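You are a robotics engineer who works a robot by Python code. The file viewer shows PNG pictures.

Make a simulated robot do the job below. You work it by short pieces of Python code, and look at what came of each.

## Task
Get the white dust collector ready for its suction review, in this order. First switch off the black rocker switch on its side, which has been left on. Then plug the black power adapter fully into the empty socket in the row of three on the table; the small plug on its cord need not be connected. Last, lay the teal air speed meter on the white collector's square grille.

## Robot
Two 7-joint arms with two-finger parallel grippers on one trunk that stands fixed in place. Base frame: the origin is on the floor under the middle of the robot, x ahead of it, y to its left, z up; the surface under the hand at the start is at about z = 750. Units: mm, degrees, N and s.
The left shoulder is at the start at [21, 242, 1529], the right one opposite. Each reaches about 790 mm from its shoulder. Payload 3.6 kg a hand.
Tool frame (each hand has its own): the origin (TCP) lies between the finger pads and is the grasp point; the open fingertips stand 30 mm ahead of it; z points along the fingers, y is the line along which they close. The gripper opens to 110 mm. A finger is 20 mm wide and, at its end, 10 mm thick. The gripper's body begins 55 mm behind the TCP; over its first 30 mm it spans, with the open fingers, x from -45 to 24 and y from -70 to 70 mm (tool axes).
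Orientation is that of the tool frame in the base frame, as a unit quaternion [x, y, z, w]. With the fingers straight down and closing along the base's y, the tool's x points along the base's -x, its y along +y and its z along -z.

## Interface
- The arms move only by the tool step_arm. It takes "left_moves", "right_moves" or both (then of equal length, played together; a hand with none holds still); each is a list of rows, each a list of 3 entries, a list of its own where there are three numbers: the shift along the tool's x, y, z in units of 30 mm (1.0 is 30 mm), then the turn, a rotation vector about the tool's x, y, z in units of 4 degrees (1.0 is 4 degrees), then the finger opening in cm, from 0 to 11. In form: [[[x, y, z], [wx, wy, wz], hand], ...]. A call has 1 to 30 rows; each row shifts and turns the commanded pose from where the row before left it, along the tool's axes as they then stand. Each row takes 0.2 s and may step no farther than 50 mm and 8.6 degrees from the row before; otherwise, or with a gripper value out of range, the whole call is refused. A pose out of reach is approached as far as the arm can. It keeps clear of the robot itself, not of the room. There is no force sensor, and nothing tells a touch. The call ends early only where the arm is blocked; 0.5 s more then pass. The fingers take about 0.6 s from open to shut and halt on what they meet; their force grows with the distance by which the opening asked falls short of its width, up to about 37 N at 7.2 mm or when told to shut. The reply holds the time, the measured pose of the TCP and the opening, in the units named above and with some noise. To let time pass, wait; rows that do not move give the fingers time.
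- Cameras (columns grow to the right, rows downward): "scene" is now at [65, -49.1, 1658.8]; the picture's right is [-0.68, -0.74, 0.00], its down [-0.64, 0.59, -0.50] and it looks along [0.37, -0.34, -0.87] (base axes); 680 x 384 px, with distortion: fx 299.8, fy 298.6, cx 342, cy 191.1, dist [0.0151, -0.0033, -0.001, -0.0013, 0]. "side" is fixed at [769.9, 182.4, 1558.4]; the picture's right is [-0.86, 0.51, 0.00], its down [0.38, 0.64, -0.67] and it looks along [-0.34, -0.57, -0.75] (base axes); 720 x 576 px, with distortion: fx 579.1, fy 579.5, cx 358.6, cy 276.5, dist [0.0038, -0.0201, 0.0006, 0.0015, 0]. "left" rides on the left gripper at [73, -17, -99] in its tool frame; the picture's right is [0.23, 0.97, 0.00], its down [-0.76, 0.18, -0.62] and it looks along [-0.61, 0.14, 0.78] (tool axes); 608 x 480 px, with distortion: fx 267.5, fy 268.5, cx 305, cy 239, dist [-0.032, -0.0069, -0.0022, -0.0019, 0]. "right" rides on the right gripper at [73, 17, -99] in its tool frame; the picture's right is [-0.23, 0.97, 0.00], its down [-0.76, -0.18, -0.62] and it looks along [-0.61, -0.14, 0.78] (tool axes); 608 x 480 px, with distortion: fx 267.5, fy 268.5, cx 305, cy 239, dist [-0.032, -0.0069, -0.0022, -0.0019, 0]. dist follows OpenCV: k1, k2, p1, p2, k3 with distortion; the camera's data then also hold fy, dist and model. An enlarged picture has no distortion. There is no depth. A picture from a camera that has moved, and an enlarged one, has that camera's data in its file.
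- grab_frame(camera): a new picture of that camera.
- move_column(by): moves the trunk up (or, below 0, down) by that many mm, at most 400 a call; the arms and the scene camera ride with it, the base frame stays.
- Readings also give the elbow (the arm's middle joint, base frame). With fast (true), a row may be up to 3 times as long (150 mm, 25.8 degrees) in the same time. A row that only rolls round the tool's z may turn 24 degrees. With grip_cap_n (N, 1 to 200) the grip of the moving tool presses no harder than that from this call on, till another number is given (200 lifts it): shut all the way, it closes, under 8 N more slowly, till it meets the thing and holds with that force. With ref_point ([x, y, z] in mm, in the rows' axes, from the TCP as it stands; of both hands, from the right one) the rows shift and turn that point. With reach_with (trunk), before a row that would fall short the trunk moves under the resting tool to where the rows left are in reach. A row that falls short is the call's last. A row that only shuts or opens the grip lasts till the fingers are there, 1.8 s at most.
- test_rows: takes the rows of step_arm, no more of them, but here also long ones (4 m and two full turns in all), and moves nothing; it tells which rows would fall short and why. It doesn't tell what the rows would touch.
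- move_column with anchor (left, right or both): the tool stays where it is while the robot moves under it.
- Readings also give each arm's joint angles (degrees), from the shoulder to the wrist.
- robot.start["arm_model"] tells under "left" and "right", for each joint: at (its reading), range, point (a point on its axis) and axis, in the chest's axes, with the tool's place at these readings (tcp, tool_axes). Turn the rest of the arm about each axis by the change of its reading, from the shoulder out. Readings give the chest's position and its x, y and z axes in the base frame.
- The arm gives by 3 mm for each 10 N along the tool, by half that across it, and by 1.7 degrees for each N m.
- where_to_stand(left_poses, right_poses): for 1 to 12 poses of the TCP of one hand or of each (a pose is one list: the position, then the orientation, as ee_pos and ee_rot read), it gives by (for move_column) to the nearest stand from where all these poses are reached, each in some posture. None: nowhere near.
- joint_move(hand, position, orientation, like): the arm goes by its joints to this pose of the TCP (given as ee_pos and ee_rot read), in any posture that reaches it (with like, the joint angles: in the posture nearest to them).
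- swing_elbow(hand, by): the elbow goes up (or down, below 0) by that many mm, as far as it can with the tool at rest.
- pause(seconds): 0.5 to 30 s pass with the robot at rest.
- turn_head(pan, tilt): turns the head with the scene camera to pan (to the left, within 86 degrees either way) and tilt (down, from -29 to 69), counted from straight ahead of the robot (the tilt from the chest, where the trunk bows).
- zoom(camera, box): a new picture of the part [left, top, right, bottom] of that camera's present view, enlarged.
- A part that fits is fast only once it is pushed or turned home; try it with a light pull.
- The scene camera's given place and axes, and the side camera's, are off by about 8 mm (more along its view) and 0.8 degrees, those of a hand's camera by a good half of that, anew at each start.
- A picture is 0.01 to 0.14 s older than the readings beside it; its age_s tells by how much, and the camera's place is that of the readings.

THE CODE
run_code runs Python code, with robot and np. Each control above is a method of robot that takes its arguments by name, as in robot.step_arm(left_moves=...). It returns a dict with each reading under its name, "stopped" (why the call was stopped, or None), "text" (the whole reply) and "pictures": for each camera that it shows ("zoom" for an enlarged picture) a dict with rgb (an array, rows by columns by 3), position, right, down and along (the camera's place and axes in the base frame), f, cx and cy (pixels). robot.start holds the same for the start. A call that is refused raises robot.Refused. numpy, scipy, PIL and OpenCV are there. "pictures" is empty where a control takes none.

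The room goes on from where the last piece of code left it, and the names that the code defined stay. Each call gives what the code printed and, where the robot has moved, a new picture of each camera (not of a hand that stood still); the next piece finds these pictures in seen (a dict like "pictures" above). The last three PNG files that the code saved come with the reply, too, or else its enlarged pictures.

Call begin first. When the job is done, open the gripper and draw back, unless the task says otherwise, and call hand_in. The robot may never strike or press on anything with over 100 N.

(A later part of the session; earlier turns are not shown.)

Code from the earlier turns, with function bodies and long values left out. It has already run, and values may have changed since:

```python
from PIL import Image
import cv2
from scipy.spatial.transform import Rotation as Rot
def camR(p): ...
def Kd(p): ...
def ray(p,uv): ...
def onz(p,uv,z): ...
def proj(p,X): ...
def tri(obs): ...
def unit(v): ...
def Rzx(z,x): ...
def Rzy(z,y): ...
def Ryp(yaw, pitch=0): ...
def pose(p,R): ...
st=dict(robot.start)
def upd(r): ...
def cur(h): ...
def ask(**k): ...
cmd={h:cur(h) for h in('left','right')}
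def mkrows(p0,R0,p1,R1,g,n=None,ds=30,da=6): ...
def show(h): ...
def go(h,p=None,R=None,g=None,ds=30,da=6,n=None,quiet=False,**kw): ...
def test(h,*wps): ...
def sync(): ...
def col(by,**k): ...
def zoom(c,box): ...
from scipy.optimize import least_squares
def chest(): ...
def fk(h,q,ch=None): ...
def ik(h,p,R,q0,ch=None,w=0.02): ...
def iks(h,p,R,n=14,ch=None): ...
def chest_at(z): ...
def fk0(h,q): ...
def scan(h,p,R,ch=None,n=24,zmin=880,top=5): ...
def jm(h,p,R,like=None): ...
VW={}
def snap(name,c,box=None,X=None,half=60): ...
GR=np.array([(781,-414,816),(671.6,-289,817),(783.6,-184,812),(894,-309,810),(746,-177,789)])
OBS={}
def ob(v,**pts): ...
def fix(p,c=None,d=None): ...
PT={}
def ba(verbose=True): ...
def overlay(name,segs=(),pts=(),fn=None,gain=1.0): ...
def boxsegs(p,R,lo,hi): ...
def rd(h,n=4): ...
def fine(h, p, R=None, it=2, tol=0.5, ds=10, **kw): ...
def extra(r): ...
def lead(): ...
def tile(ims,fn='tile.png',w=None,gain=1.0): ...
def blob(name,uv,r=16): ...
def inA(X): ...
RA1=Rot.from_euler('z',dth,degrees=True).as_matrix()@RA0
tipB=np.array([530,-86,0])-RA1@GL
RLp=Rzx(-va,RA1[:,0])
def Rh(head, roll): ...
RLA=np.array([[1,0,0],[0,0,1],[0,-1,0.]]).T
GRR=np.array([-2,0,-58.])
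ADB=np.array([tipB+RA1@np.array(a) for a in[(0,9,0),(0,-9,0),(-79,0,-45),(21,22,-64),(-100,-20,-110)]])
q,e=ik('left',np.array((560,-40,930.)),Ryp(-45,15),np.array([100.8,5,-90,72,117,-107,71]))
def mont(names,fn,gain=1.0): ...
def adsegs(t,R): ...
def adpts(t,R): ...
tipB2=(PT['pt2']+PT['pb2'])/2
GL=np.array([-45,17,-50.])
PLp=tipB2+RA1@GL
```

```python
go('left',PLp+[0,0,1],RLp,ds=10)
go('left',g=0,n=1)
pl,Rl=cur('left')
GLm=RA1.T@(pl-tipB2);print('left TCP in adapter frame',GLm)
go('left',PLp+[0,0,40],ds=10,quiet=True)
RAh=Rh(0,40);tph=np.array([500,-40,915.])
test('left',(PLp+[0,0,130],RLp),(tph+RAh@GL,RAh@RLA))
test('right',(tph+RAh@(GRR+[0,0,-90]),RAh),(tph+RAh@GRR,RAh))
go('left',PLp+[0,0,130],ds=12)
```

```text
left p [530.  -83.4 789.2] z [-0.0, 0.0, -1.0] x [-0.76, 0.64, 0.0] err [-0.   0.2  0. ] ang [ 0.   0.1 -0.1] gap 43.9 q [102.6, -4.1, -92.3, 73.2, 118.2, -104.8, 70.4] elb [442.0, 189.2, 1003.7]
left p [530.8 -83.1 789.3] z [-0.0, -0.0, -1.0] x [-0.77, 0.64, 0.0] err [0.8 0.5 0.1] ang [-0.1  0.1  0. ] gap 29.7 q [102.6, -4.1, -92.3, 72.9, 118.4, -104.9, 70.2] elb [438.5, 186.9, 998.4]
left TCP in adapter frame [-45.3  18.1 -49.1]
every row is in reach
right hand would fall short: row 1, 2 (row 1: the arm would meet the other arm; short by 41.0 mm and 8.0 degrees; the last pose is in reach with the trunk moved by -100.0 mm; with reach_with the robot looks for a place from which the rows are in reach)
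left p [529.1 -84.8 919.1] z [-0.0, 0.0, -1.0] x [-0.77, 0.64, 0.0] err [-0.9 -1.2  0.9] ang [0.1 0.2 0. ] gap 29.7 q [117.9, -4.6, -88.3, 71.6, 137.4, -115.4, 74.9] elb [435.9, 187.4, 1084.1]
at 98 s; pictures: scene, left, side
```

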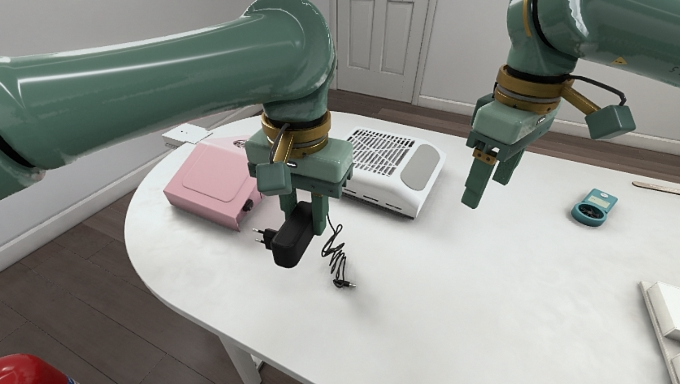

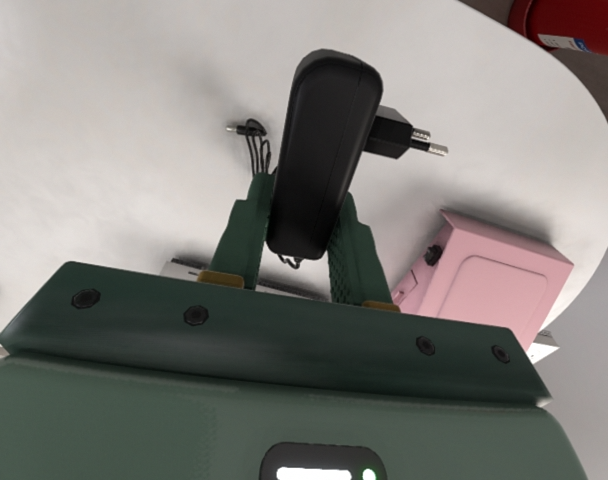

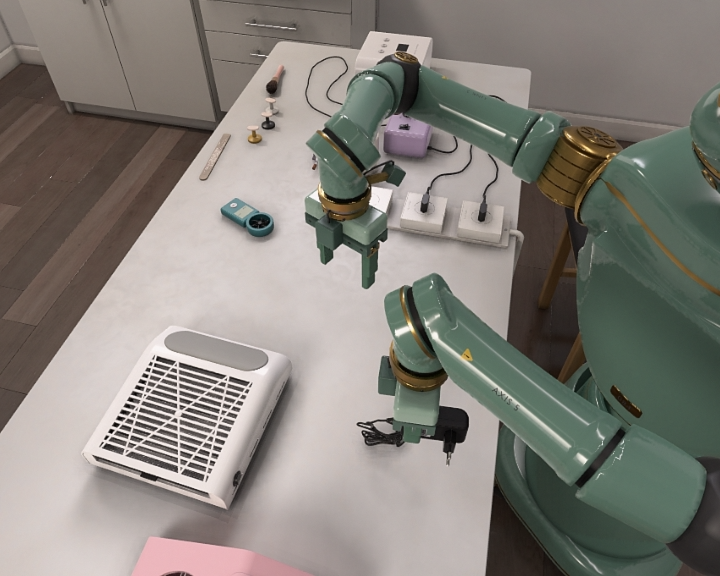

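```python
RAh=Rh(0,40);tph=np.array([500,-50,885.])
go('left',tph+RAh@GL,RAh@RLA,ds=10,da=4)
test('right',(tph+RAh@(GRR+[0,0,-80]),RAh),(tph+RAh@GRR,RAh))
```

```text
left p [545.6 -68.3 935.2] z [-0.01, -0.76, -0.64] x [-1.0, 0.0, 0.0] err [0.6 0.8 1. ] ang [ 0.1  0.3 -0.2] gap 29.7 q [95.6, 21.1, -68.9, 95.5, 116.4, -70.7, 88.0] elb [427.2, 328.4, 976.2]
every row is in reach
at 101 s; pictures: scene, left, side
```

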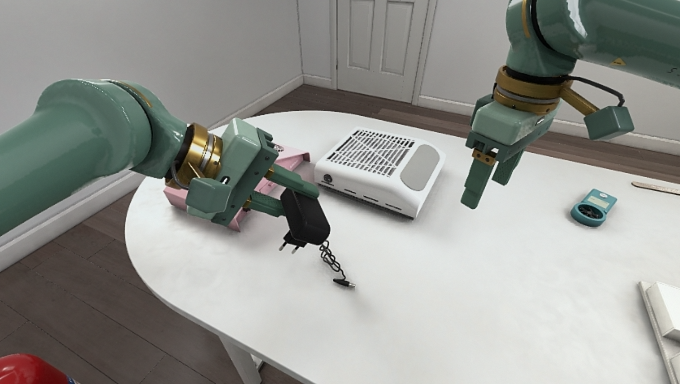

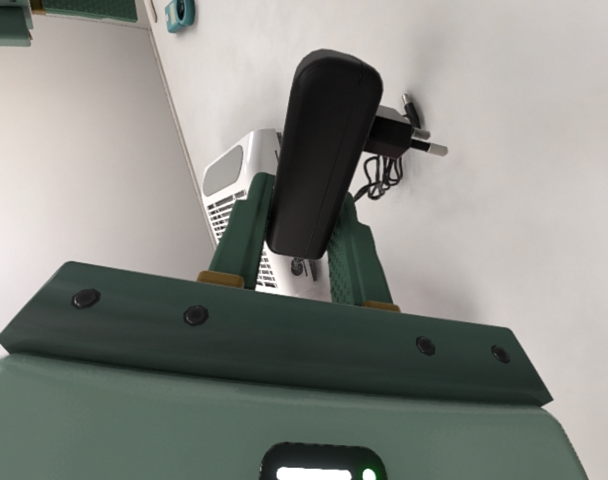

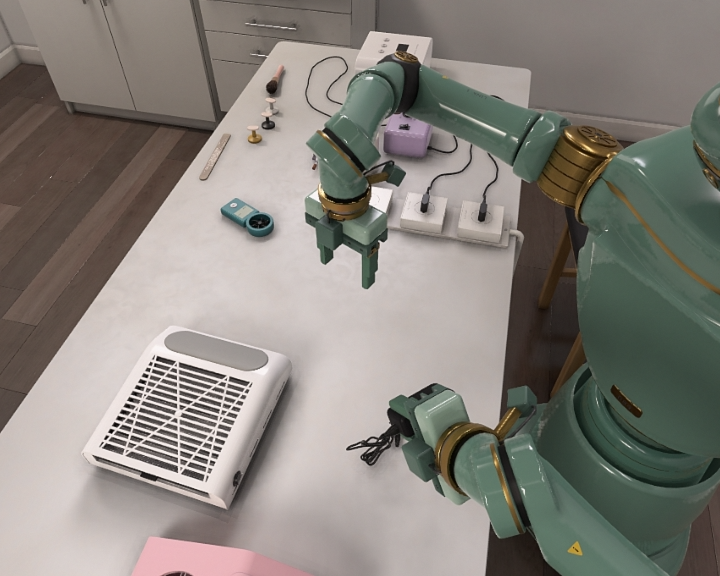

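```python
pl,Rl=cur('left');RAm=Rl@RLA.T;tpm=pl-RAm@GLm
print(tpm,np.degrees(Rot.from_matrix(RAm@RAh.T).as_rotvec()))
RRA=Rot.from_euler('y',-15,degrees=True).as_matrix();print(np.round(RRA,2).tolist())
GRR=np.array([2,0,-57.])
RR=RAm@RRA;PR=tpm+RAm@GRR
test('right',(PR-RR[:,2]*75,RR),(PR,RR))
go('right',PR-RR[:,2]*75,RR,g=7,ds=20,da=5)
AP=np.array([tpm+RAm@np.array(a) for a in[(0,9,0),(0,-9,0),(-60,0,-45),(21,22,-64),(21,-22,-64)]])
for n,c in[('h1r','right'),('h1c','scene'),('h1l','left')]:
    snap(n,c,X=AP,half=35);overlay(n,adsegs(tpm,RAm),adpts(tpm,RAm),gain=1.6)
```

```text
[500.2 -50.3 886.2] [ 0.1  0.3 -0.2]
[[0.97, -0.0, -0.26], [0.0, 1.0, -0.0], [0.26, 0.0, 0.97]]
every row is in reach
right p [ 478.8 -131.   985.2] z [0.25, 0.63, -0.74] x [-0.97, 0.17, -0.19] err [-0.   2.6 -0.1] ang [0.4 0.1 0.3] gap 69.6 q [114.4, 61.3, -77.2, 128.5, 122.6, -70.2, 94.2] elb [303.4, -501.4, 1058.3]
at 104 s; pictures: scene, right, side, h1r_ov.png, h1c_ov.png, h1l_ov.png
```

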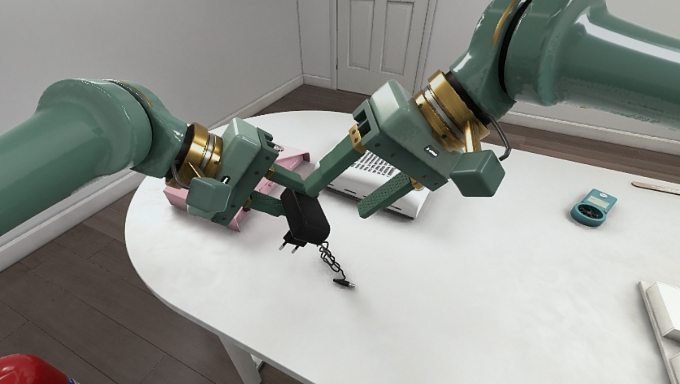

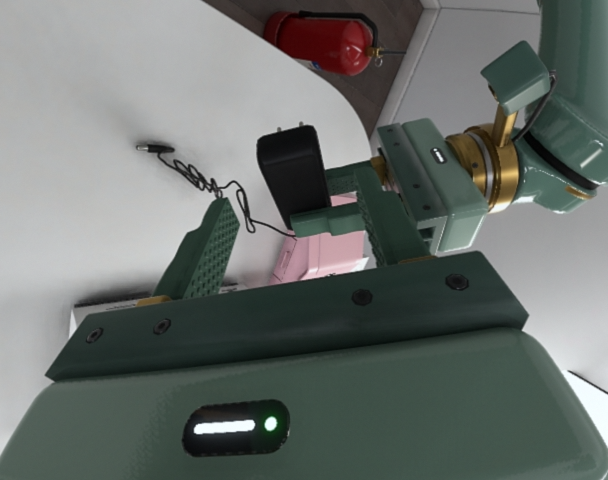

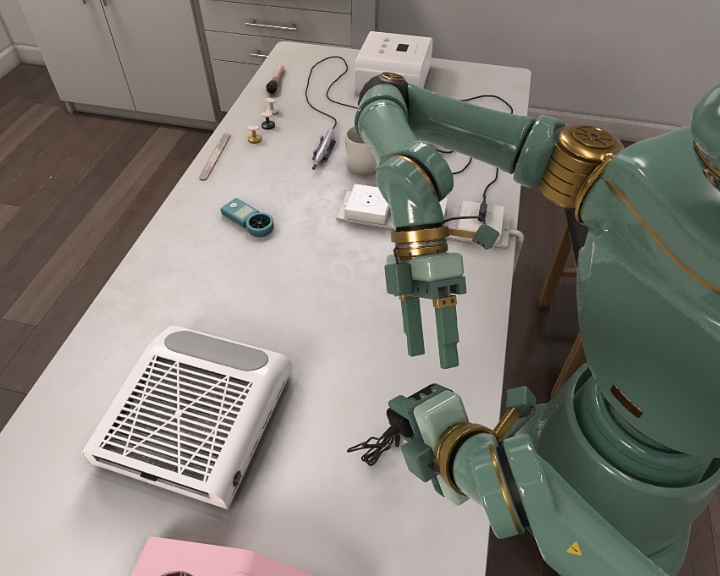

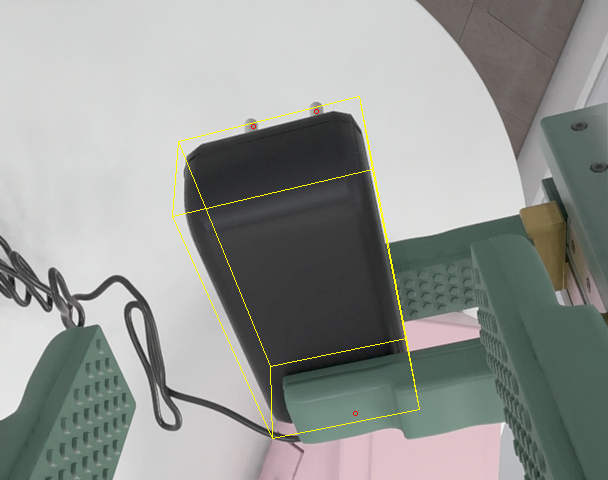

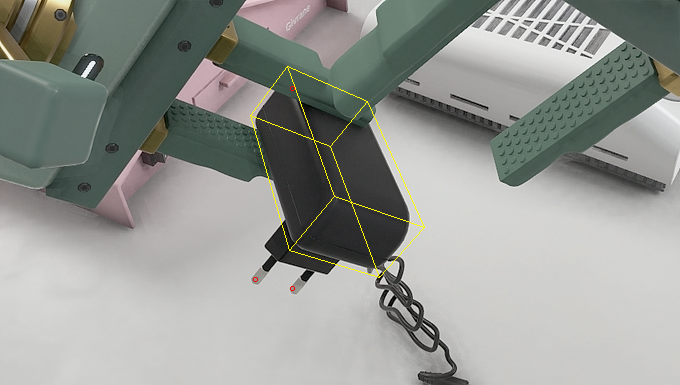

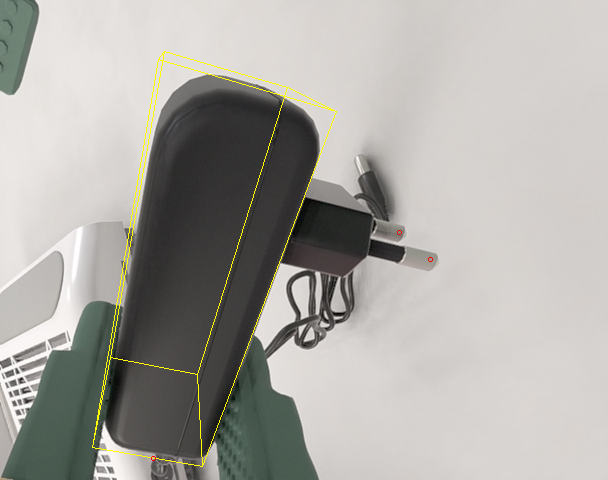

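```python
ob('h1r',pt3=(316,106),pb3=(251,122));ob('h1c',pt3=(253,282),pb3=(291,292));ob('h1l',pt3=(438,261),pb3=(405,234))
ba(False)
for k in('pt3','pb3'):print(k,RAm.T@(PT[k]-tpm))
tpm=(PT['pt3']+PT['pb3'])/2
PR=tpm+RAm@GRR
go('right',PR-RR[:,2]*25,RR,ds=12)
go('right',PR,RR,ds=8)
print('right TCP in adapter',RAm.T@(cur('right')[0]-tpm))
for n,c in[('h2r','right'),('h2c','scene'),('h2l','left')]:
    snap(n,c,X=AP,half=35);overlay(n,(),adpts(tpm,RAm),gain=1.6)
```

```text
side [1.59, -4.46, -6.43, 0.07, -0.07, 0.42]
scene [-2.05, -2.89, 5.61, 0.17, 0.16, -0.75]
left [1.75, 1.42, 4.92, -0.25, 0.03, -0.1]
right [6.22, 1.89, -5.43, 0.16, 0.33, 0.03]
Z1 {'gA': [1.8, 0.4], 'gB': [-2.8, -1.2]}
Z2 {}
Z3 {}
Zs_ad {'rt': [-0.5, -1.5]}
Zs_col {}
Zs_sock {}
c20 {}
h1c {}
h1l {}
h1r {}
l1 {}
l2 {'pb2': [0.2, 1.8]}
r0 {'ha': [-1.8, -0.5]}
r1 {'gB': [2.0, -0.1]}
r10 {}
r11 {}
r12 {'s3': [0.4, -2.2]}
r2 {'gC': [2.1, 0.0]}
r3 {'gA': [0.1, -2.0], 'gB': [-1.6, -0.2], 'gD': [1.9, -0.2]}
r7 {}
r8 {}
r9 {}
s20 {}
pt3 [0.4 9.3 1.8]
pb3 [ 0.2 -9.8  1.8]
right p [ 492.8 -100.4  947.9] z [0.25, 0.63, -0.74] x [-0.97, 0.17, -0.19] err [1.4 1.2 1.2] ang [0.4 0.1 0.3] gap 69.6 q [109.7, 55.4, -79.9, 127.4, 111.9, -65.7, 97.0] elb [332.9, -482.1, 1044.9]
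right p [498.  -85.7 929. ] z [0.25, 0.63, -0.74] x [-0.97, 0.17, -0.19] err [0.1 0.4 0.8] ang [0.4 0.1 0.3] gap 69.6 q [107.3, 52.4, -81.2, 126.4, 106.7, -63.9, 98.4] elb [341.6, -470.5, 1033.7]
right TCP in adapter [  1.9   0.8 -57.4]
at 107 s; pictures: scene, right, side, h2r_ov.png, h2c_ov.png, h2l_ov.png
```

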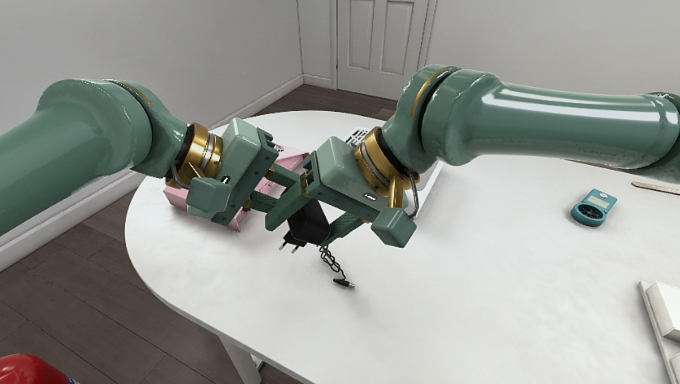

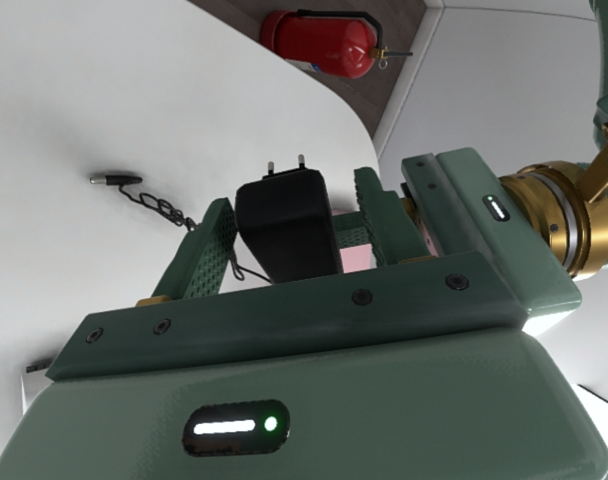

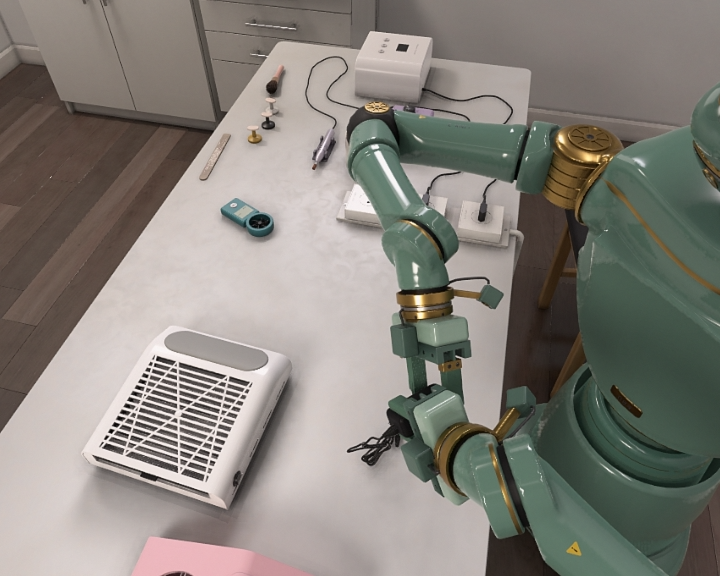

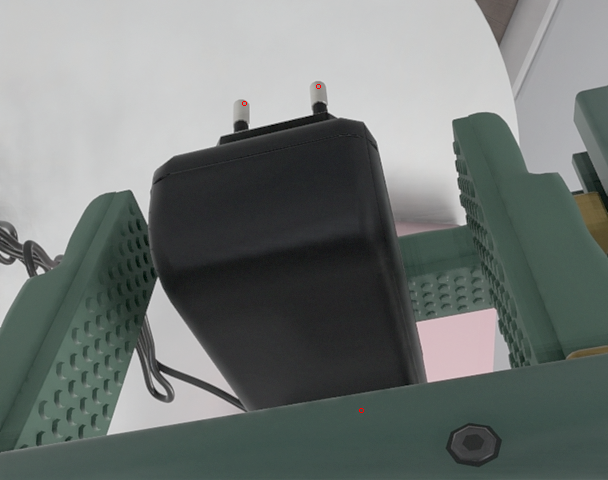

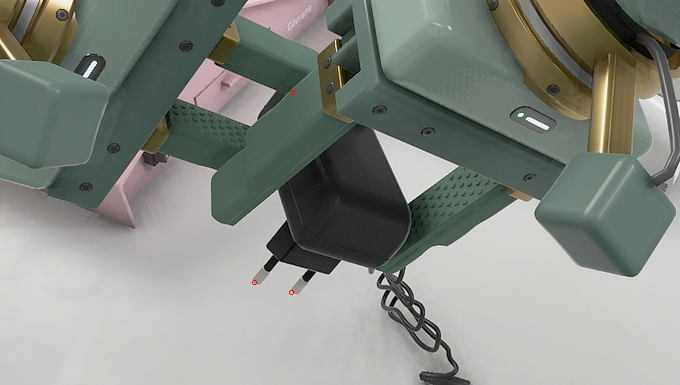

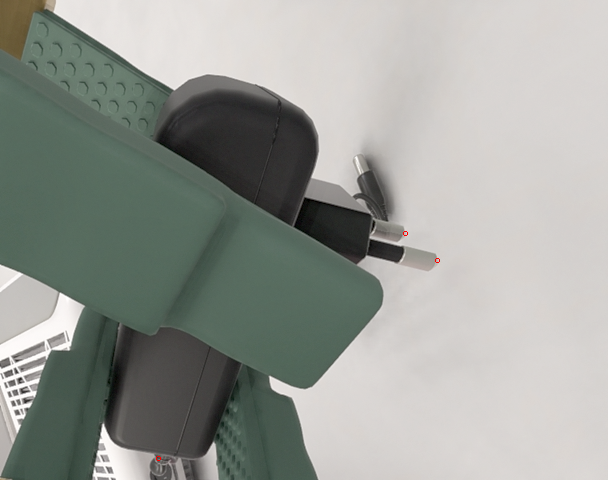

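```python
go('right',g=5.0,n=2,quiet=True)
go('right',g=0,n=1)
go('left',g=4.6,n=3)
pl,Rl=cmd['left']
go('left',pl-Rl[:,2]*75,ds=10)
show('right')
for n,c in[('h3r','right'),('h3c','scene'),('h3l','left')]:
    snap(n,c,X=AP[:2],half=45);overlay(n,(),adpts(tpm,RAm),gain=1.3)
```

```text
right p [498.2 -86.  929. ] z [0.26, 0.62, -0.74] x [-0.97, 0.17, -0.19] err [0.3 0.1 0.8] ang [ 0.2  0.1 -0.1] gap 42.5 q [107.5, 52.4, -81.4, 126.6, 106.1, -64.1, 99.4] elb [343.8, -471.2, 1032.3]
left p [545.7 -68.8 934.8] z [-0.01, -0.77, -0.64] x [-1.0, 0.0, 0.0] err [0.7 0.3 0.6] ang [-0.1  0.3 -0.2] gap 45.2 q [95.5, 21.1, -68.9, 95.6, 116.2, -70.7, 88.0] elb [426.9, 327.6, 978.5]
left p [545.   -9.9 982.7] z [-0.0, -0.77, -0.64] x [-1.0, 0.0, 0.0] err [0.  1.8 0.3] ang [-0.1  0.2 -0.2] gap 45.2 q [99.7, 29.4, -65.3, 98.9, 126.6, -76.7, 87.9] elb [410.8, 371.0, 1004.5]
right p [498.7 -84.7 928.7] z [0.25, 0.62, -0.74] x [-0.97, 0.17, -0.19] err [0.8 1.4 0.5] ang [0.1 0.2 0. ] gap 42.5 q [107.5, 52.2, -81.4, 126.4, 106.4, -64.1, 99.3] elb [346.2, -472.7, 1034.7]
at 112 s; pictures: scene, right, left, side, h3r_ov.png, h3c_ov.png, h3l_ov.png
```

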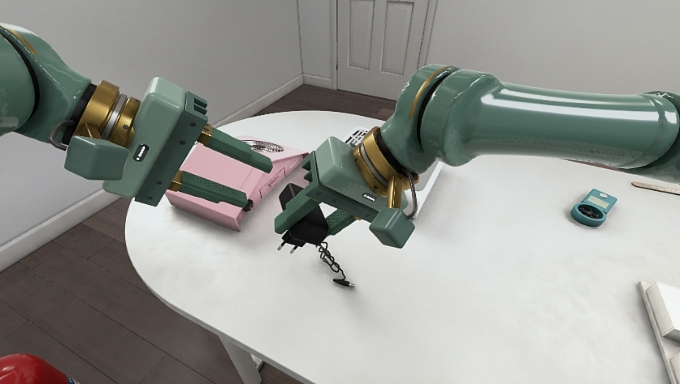

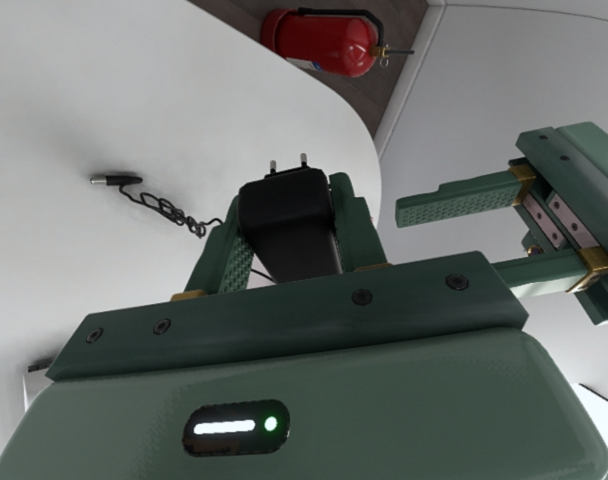

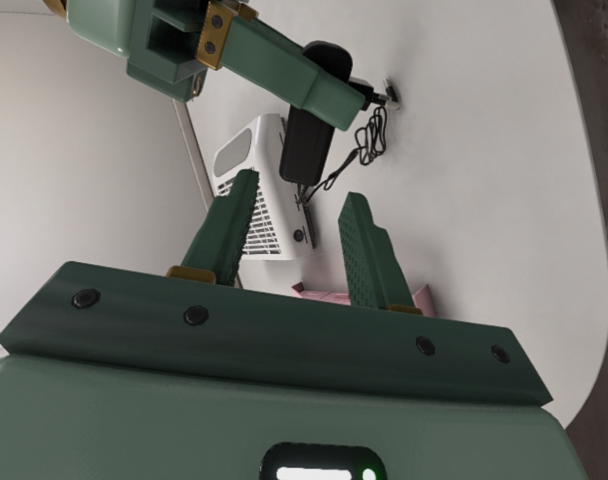

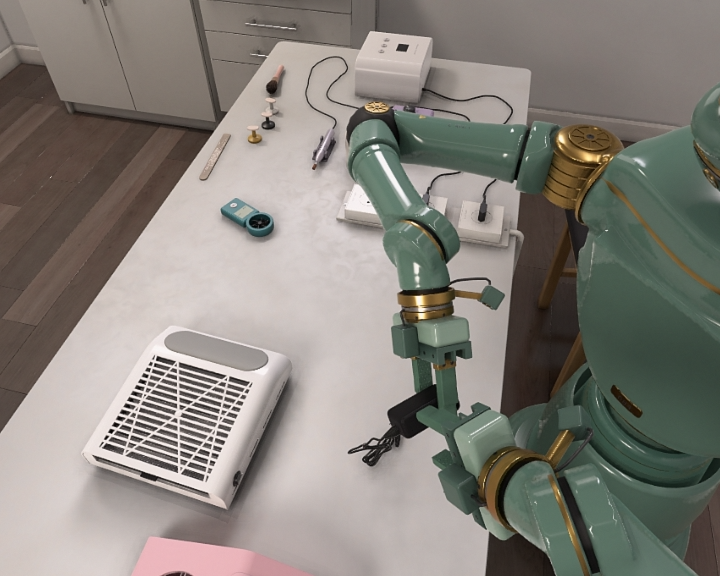

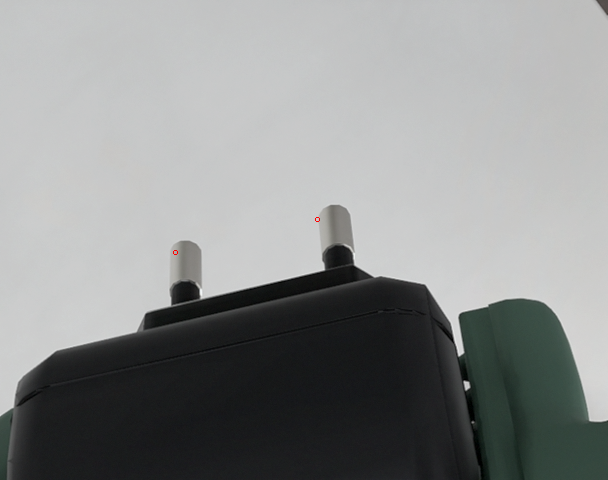

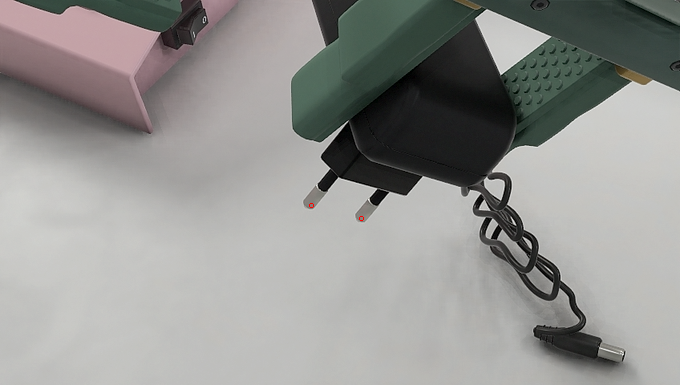

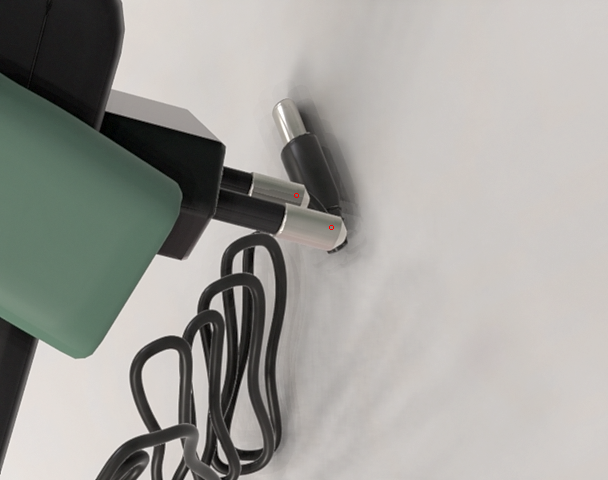

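```python
ob('h3r',pt4=(335,214),pb4=(185,250));ob('h3c',pt4=(307,206),pb4=(359,219));ob('h3l',pt4=(345,230),pb4=(308,198))
pr,Rr=cur('right')
for k in('pt4','pb4'):
    X,e=tri([(fix(VW[v]),uv) for (v,k2),uv in OBS.items() if k2==k]);PT[k]=X;print(k,X,e,'tool',Rr.T@(X-pr))
tipT=Rr.T@((PT['pt4']+PT['pb4'])/2-pr)
RAr=Rr@RRA.T
snap('h4l','left',X=[pr+Rr@tipT+RAr@np.array(a) for a in[(0,9,0),(-80,0,-45),(21,22,-64),(-60,22,-64)]],half=12)
t=pr+Rr@tipT
overlay('h4l',adsegs(t,RAr)+[(t+RAr@np.array([20,22,-44.]),t+RAr@np.array([-59,22,-44.]))],adpts(t,RAr),gain=2)
print(tipT,RRA.T@-GRR)
```

```text
pt4 [499.7 -40.3 891.4] [0.4, 0.5, 0.5] tool [13.7  9.8 55.5]
pb4 [499.8 -55.1 878.7] [0.4, 0.4, 0.6] tool [13.4 -9.6 55.7]
[13.5  0.1 55.6] [12.8  0.  55.6]
at 112 s; pictures: h4l_ov.png
```

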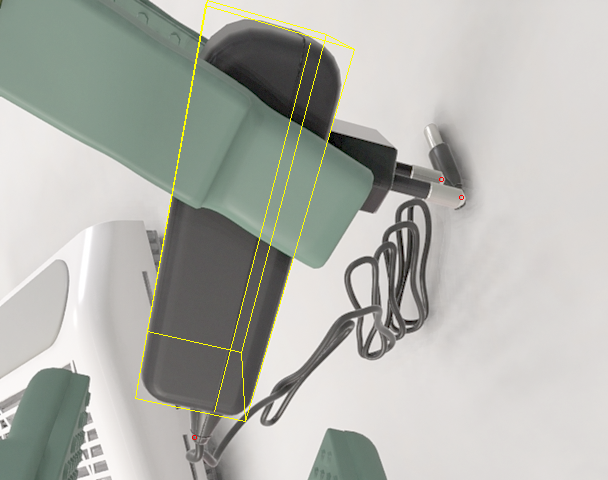

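```python
go('left',(520,170,1050),Ryp(-30,40),g=8)
HC=(PT['ha']+PT['hb'])/2;vs=unit((PT['hb']-PT['ha'])*[1,1,0]);print(HC,np.degrees(np.arctan2(vs[1],vs[0])))
RAs=Rzy((0,0,-1),vs)
RRA2=Rot.from_euler('y',-15,degrees=True).as_matrix()
def toolfor(tip,RA):
    R=RA@RRA2;return np.array(tip,float)-R@tipT,R
print('pen tip',onz(fix(VW['side0']),(314,168),757))
Ps,Rs=toolfor(HC,RAs);print(Ps)
test('right',toolfor((450,-300,880),Rh(-20,0)),toolfor((365,-560,850),RAs),toolfor(HC+[0,0,30],RAs),toolfor(HC-[0,0,22],RAs))
for z in(1035,1120,1200):
    print(z);scan('right',Ps,Rs,chest_at(z),n=8,top=3)
```

```text
left p [ 520.7  171.3 1051. ] z [0.56, -0.32, -0.77] x [-0.66, 0.39, -0.64] err [0.7 1.3 1. ] ang [ 0.1 -0.  -0.2] gap 79.7 q [116.5, 54.3, -64.2, 125.4, 117.4, -101.3, 74.0] elb [331.8, 481.9, 1073.6]
[ 279.3 -589.9  781.5] 45.298871917294825
pen tip [ 313.5 -770.8  757. ]
[ 278.3 -589.1  838.7]
every row is in reach
1035
  margin 20 [ 100.8   11.8   88.5  124.2  -30.2 -119.2  -48.8] elbow [ 428.  -333.8  991.2]
  margin 20 [100.8  11.8  88.5 124.2  69.  119.2  50.3] elbow [ 428.  -333.7  991.2]
  margin 20 [ -33.3   47.4   74.6  124.3  113.7 -129.6   80.5] elbow [ -13.3 -490.3  904.8]
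1120
  margin 26 [  82.6    5.8   97.5  118.2  -18.9 -112.1  -42.4] elbow [ 383.9 -301.8 1009. ]
  margin 26 [ -24.    42.2   53.9  118.2   92.7 -121.6   71.5] elbow [ -18.1 -468.5  932.6]
  margin 26 [ 90.6   7.2 102.  118.2  88.5 102.   64.7] elbow [ 394.  -308.6 1047.8]
1200
  margin 36 [  -4.4   23.7   48.2  108.3   69.  -125.    52.6] elbow [  29.2 -387.   923. ]
  margin 36 [ -20.3   37.8   40.5  108.3   75.  -107.9   61. ] elbow [ -22.4 -447.9  980.1]
  margin 36 [  15.8  105.4  -61.5  108.3 -123.3   33.  -113.8] elbow [  74.4 -549.  1257.2]
at 114 s; pictures: scene, left, side
```

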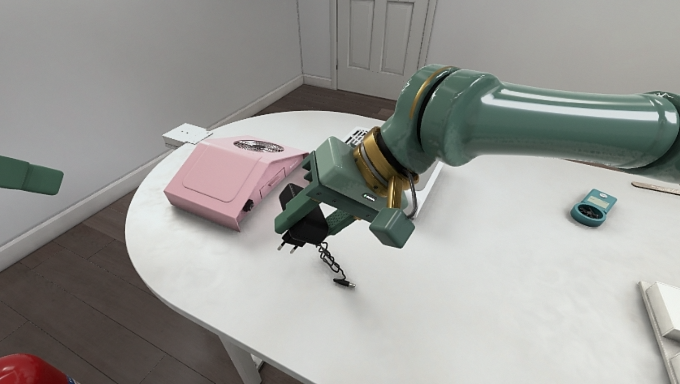

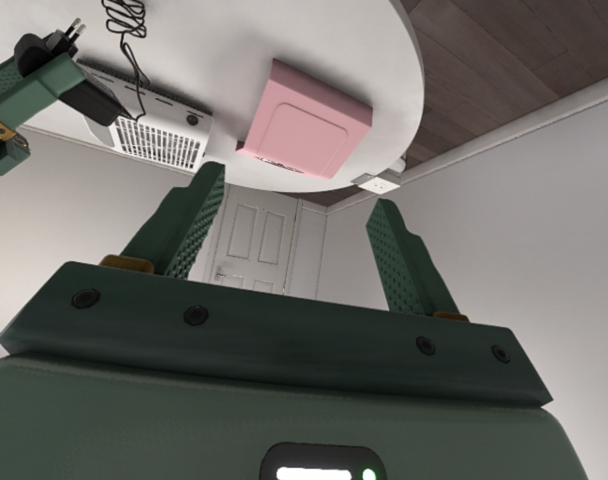

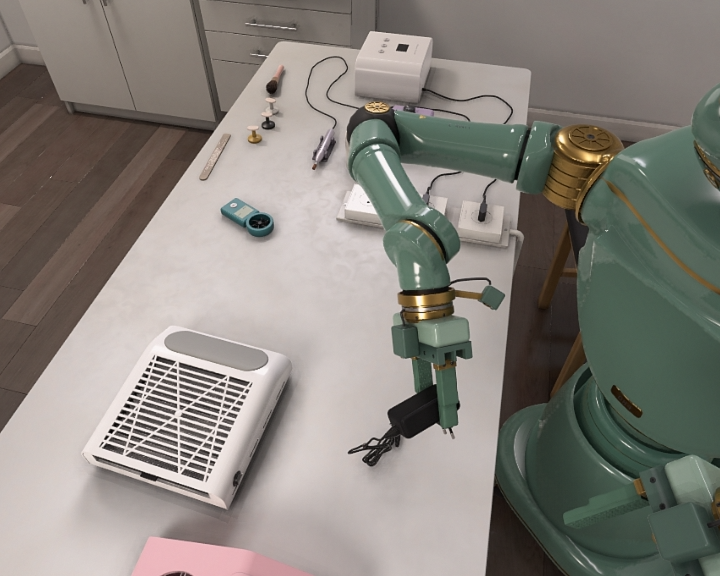

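```python
go('right',*toolfor((450,-300,890),Rh(-20,0)),ds=12,da=4)
go('right',*toolfor((400,-480,880),RAs),ds=12,da=4)
col(130,anchor='right')
r=upd(robot.turn_head(pan=-55,tilt=40))
```

```text
right p [ 448.9 -299.8  946.4] z [0.24, -0.08, -0.97] x [-0.91, 0.33, -0.25] err [ 0.2 -0.2 -0.8] ang [0.3 0.2 0.1] gap 42.5 q [131.8, 70.6, -94.0, 133.3, 133.4, -117.8, 121.6] elb [255.2, -528.8, 1082.9]
right p [ 400.1 -477.9  937.7] z [0.18, -0.17, -0.97] x [-0.69, 0.68, -0.25] err [1.1 1.2 0.5] ang [0.4 0.3 0.2] gap 42.5 q [131.0, 98.7, -90.5, 126.8, 134.9, -132.5, 118.9] elb [117.7, -553.1, 1021.7]
t: 125.3
left_ee_pos: [520.9, 169.6, 1180.1]
left_ee_rot: [0.244, 0.907, -0.088, 0.333]
left_finger_gap: 79.7
left_joint angles: [109.4, 51.1, -70.1, 115.3, 112.7, -95.0, 64.8]
left_elbow: [293.1, 465.9, 1211.4]
right_ee_pos: [398.6, -477.5, 936.6]
right_ee_rot: [0.376, 0.917, -0.048, 0.12]
right_finger_gap: 42.5
right_joint angles: [114.2, 91.8, -112.8, 120.1, 99.6, -94.6, 103.8]
right_elbow: [99.0, -555.0, 1158.4]
trunk travel left (down, up): [-282.0, 482.0]
chest position: [61.8, -0.9, 1166.5]
chest axes: [[0.986, 0.0, -0.1666], [0.0, 1.0, 0.0002], [0.1666, -0.0002, 0.986]]
head pan, tilt: [-20.0, 40.0]
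at 127 s; pictures: scene, right, left, side
```

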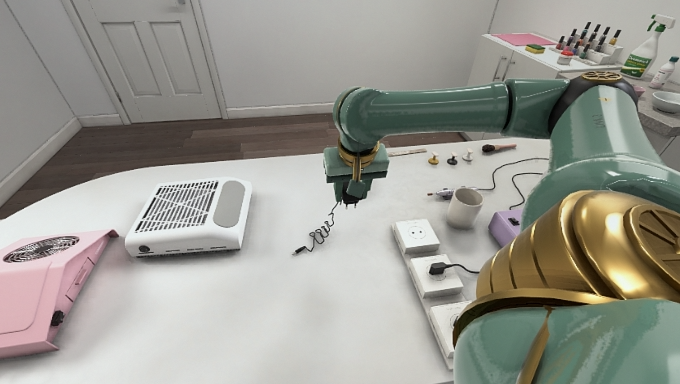

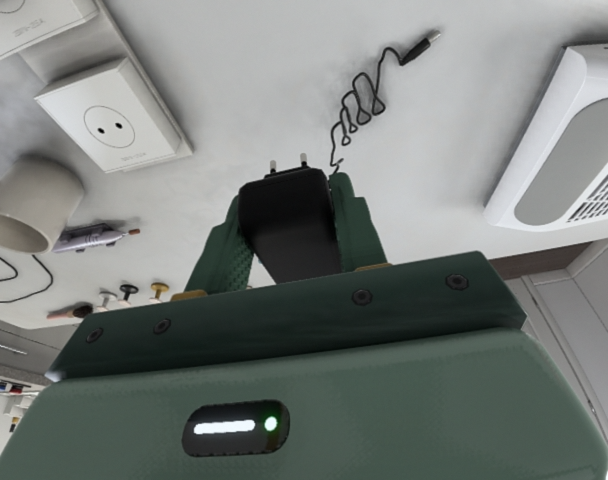

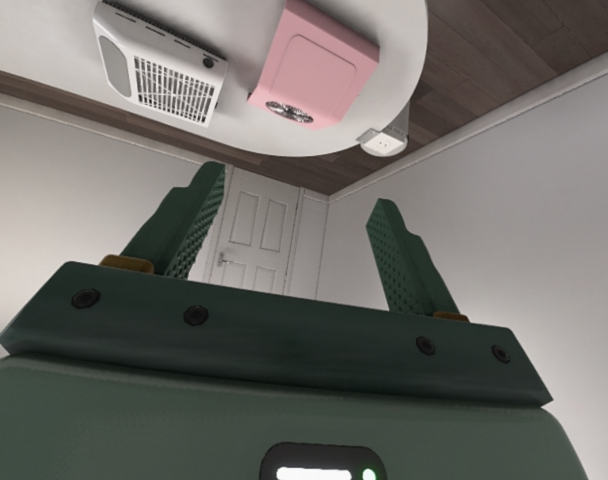

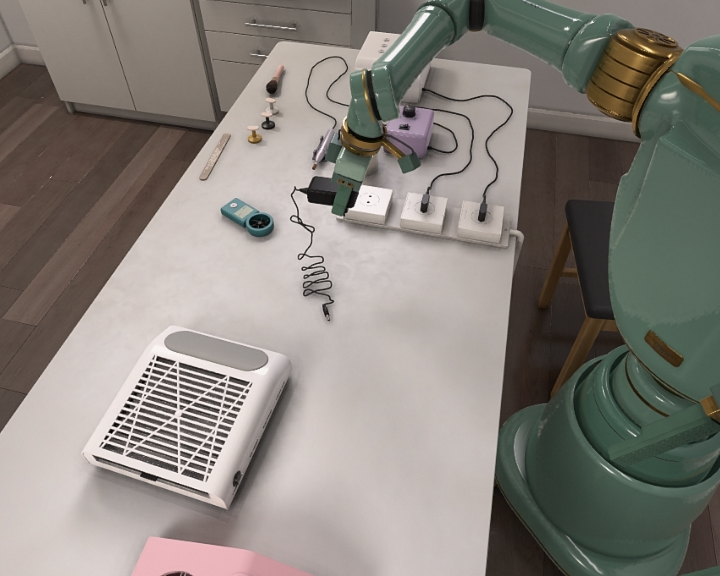

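```python
go('right',*toolfor((362,-590,840),RAs),ds=12,quiet=True)
go('right',*toolfor(HC+[0,0,40],RAs),ds=10,quiet=True)
go('right',*toolfor(HC+[0,0,22],RAs),ds=6)
def tipnow():
    p,R=cur('right');return p+R@tipT,R@RRA2.T
def status():
    t,RA=tipnow();print('tip in socket frame (u,v,w)',np.round(RAs.T@(t-HC),2).tolist(),'ang',np.round(np.degrees(Rot.from_matrix(RAs.T@RA).as_rotvec()),2).tolist(),'cmd-meas',np.round(RAs.T@(cmd['right'][0]-cur('right')[0]),1).tolist(),'gap',st['right_finger_gap'])
status()
t,RA=tipnow()
for n,c,hf in[('i1r','right',35),('i1s','side',42),('i1c','scene',30)]:
    snap(n,c,X=[t,PT['ha'],PT['hb']],half=hf);overlay(n,(),adpts(t,RA)+[PT['ha'],PT['hb']],gain=1.2)
```

```text
right p [ 278.2 -588.3  859.6] z [0.18, -0.18, -0.97] x [-0.68, 0.68, -0.25] err [-0.1  0.8 -1.1] ang [ 0.4  0.1 -0.2] gap 42.5 q [109.4, 116.0, -119.4, 114.4, 86.4, -74.9, 71.6] elb [-31.0, -533.8, 1133.2]
tip in socket frame (u,v,w) [0.95, 0.67, -20.94] ang [-0.23, 0.31, 0.18] cmd-meas [-0.6, -0.4, -1.1] gap 42.5
at 134 s; pictures: scene, right, side, i1r_ov.png, i1s_ov.png, i1c_ov.png
```

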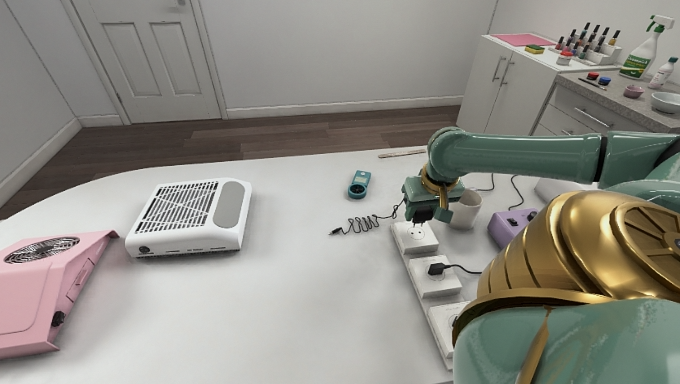

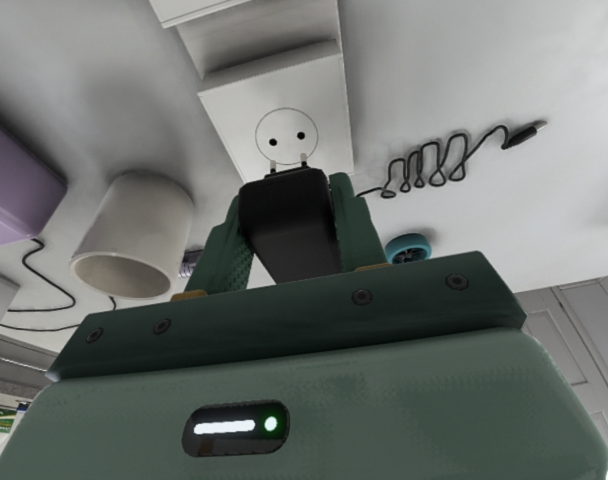

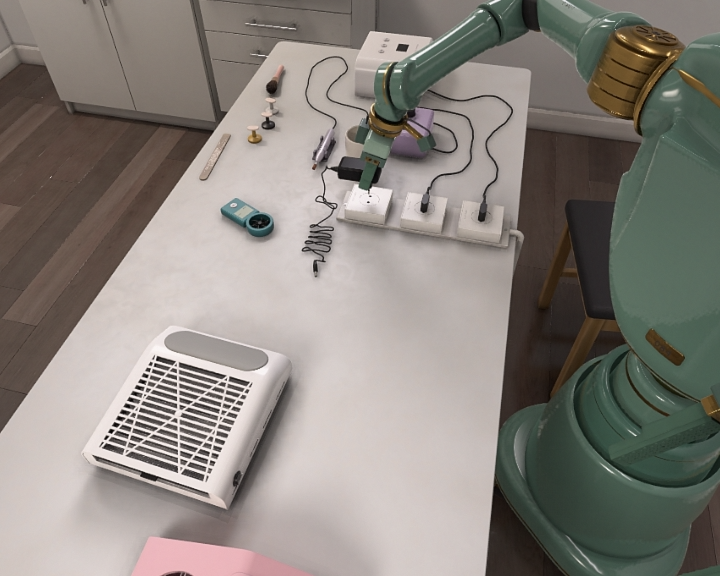

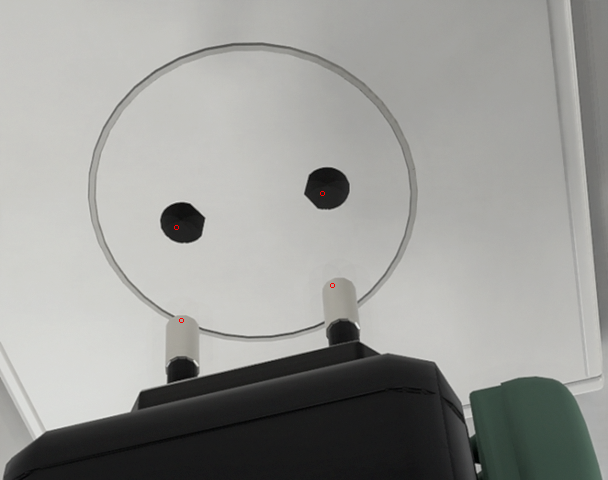

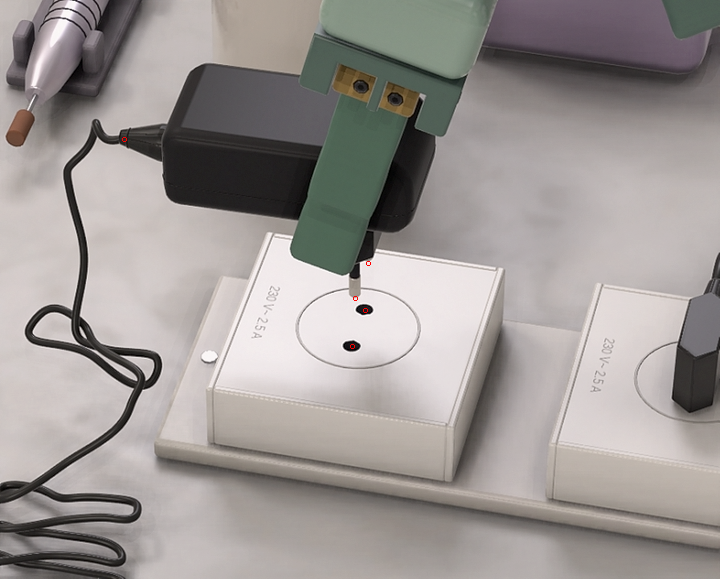

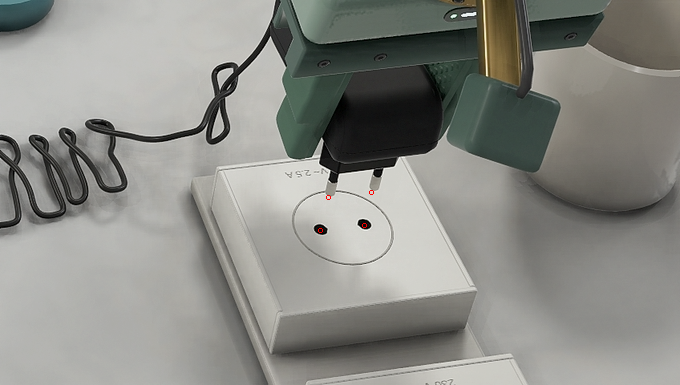

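```python
def nudge(duvw,dang=(0,0,0),n=2):
    p,R=cmd['right'];t=p+R@tipT
    R2=Rot.from_rotvec(RAs@np.radians(dang)).as_matrix()@R
    go('right',t+RAs@np.array(duvw,float)-R2@tipT,R2,n=n,quiet=True);status()
nudge((-0.5,-0.5,15),(0.2,-0.3,-0.2),n=5)
def looks(tag):
    t,RA=tipnow()
    for n,c,hf in[('r','right',30),('s','side',42),('c','scene',28)]:
        snap(tag+n,c,X=[t,PT['ha'],PT['hb']],half=hf)
def crop(name,X,r,k):
    p=fix(VW[name]);u=np.round(proj(p,[X])[0]).astype(int);a=np.pad(p['rgb'],((r,r),(r,r),(0,0)))[u[1]:u[1]+2*r,u[0]:u[0]+2*r]
    print(name,'origin',u-r,'scale',k)
    Image.fromarray(cv2.resize(a,None,fx=k,fy=k,interpolation=cv2.INTER_CUBIC)).save(name+'_c.png')
looks('i2')
crop('i2r',HC+[0,0,3],150,2);crop('i2s',HC+[0,0,3],60,5);crop('i2c',HC+[0,0,3],60,5)
```

```text
tip in socket frame (u,v,w) [1.17, -0.04, -7.74] ang [-0.15, -0.11, 0.23] cmd-meas [-1.5, -0.1, 0.7] gap 42.5
i2r origin [ 82 109] scale 2
i2s origin [299 247] scale 5
i2c origin [284 157] scale 5
at 135 s; pictures: scene, right, side, i2r_c.png, i2s_c.png, i2c_c.png
```

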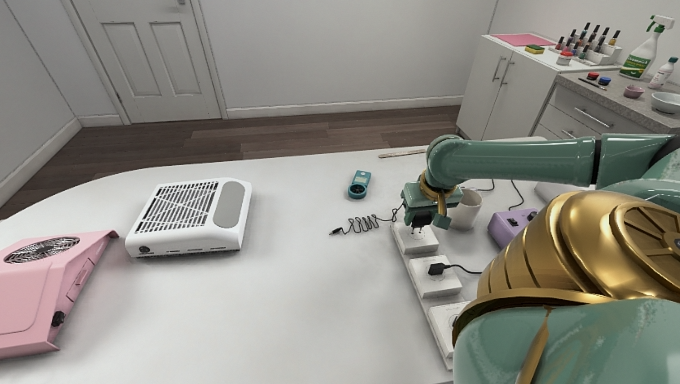

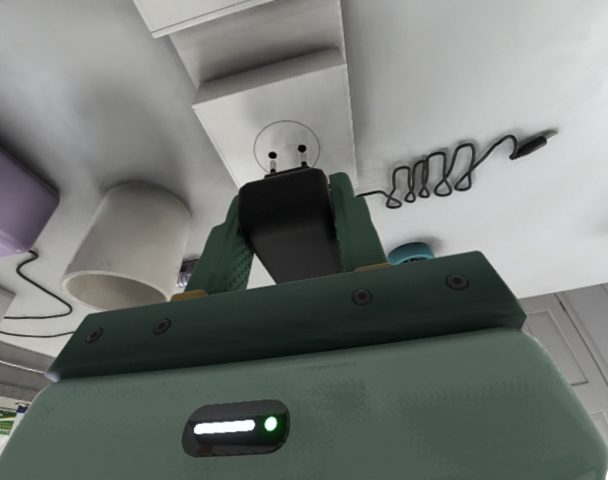

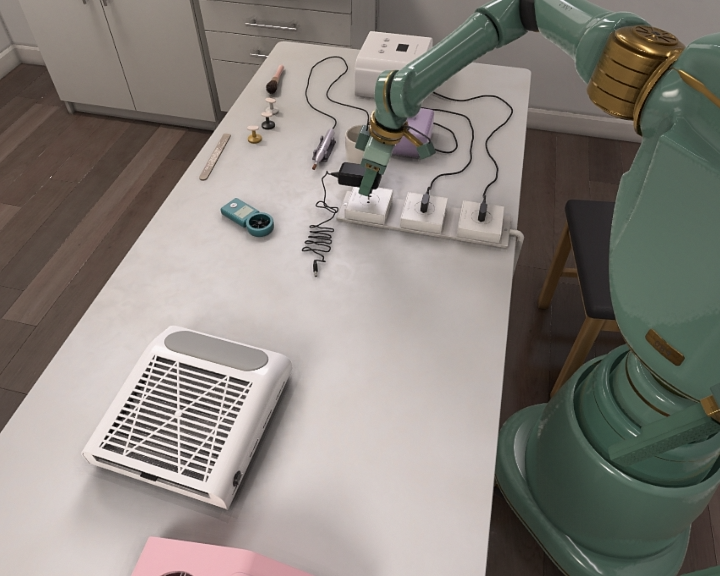

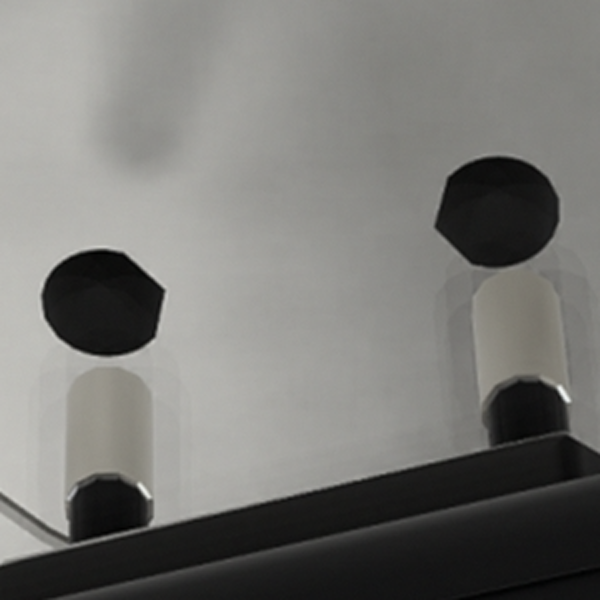

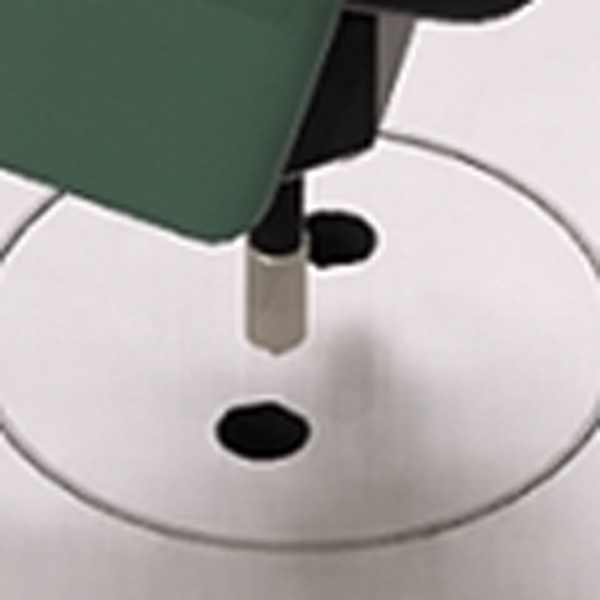

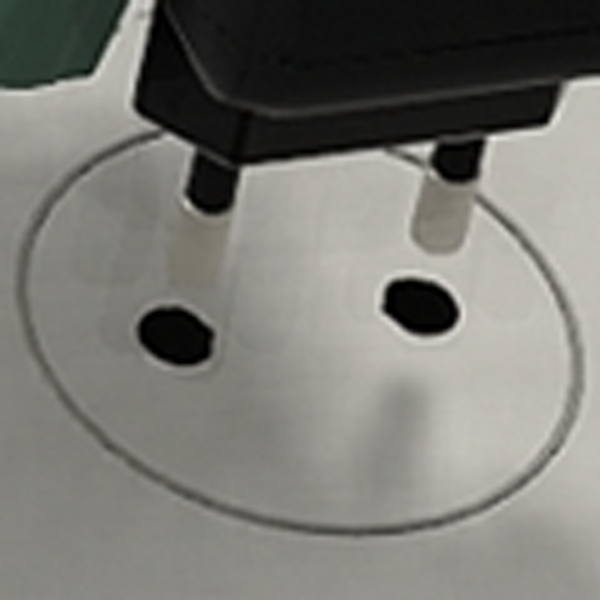

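```python
def solve_off(items):
    def f(x):
        res=[]
        for name,k,hole,d,w in items:
            p=fix(VW[name]);H=PT[hole];s=1 if hole=='hb' else -1
            X=H+RAs@np.array([x[0]-s*x[3],x[1]+s*x[4],x[2]])
            res+=list((proj(p,[X])[0]-proj(p,[H])[0]-np.array(d)/k)*w)
        return res+[x[3]*.1,x[4]*.1]
    s=least_squares(f,np.zeros(5));print('u,v,w',np.round(s.x[:3],2).tolist(),'yaw deg %.2f'%np.degrees(s.x[3]/9.5),'spread %.2f'%s.x[4],'res',np.round(s.fun,1));return s.x
off=solve_off([('i2r',2,'ha',(7,100),.7),('i2r',2,'hb',(19,92),.7),('i2s',5,'hb',(13,-94),1),('i2c',5,'hb',(18,-66),1),('i2c',5,'ha',(17,-70),1)])
status()
```

```text
u,v,w [0.75, 0.59, -8.48] yaw deg -1.12 spread -0.00 res [-0.1 -0.1 -0.1 -0.1  0.1 -0.1 -0.5 -0.2 -0.3 -0.2 -0.  -0. ]
tip in socket frame (u,v,w) [1.17, -0.04, -7.74] ang [-0.15, -0.11, 0.23] cmd-meas [-1.5, -0.1, 0.7] gap 42.5
at 135 s; pictures: none, as the robot has not moved
```

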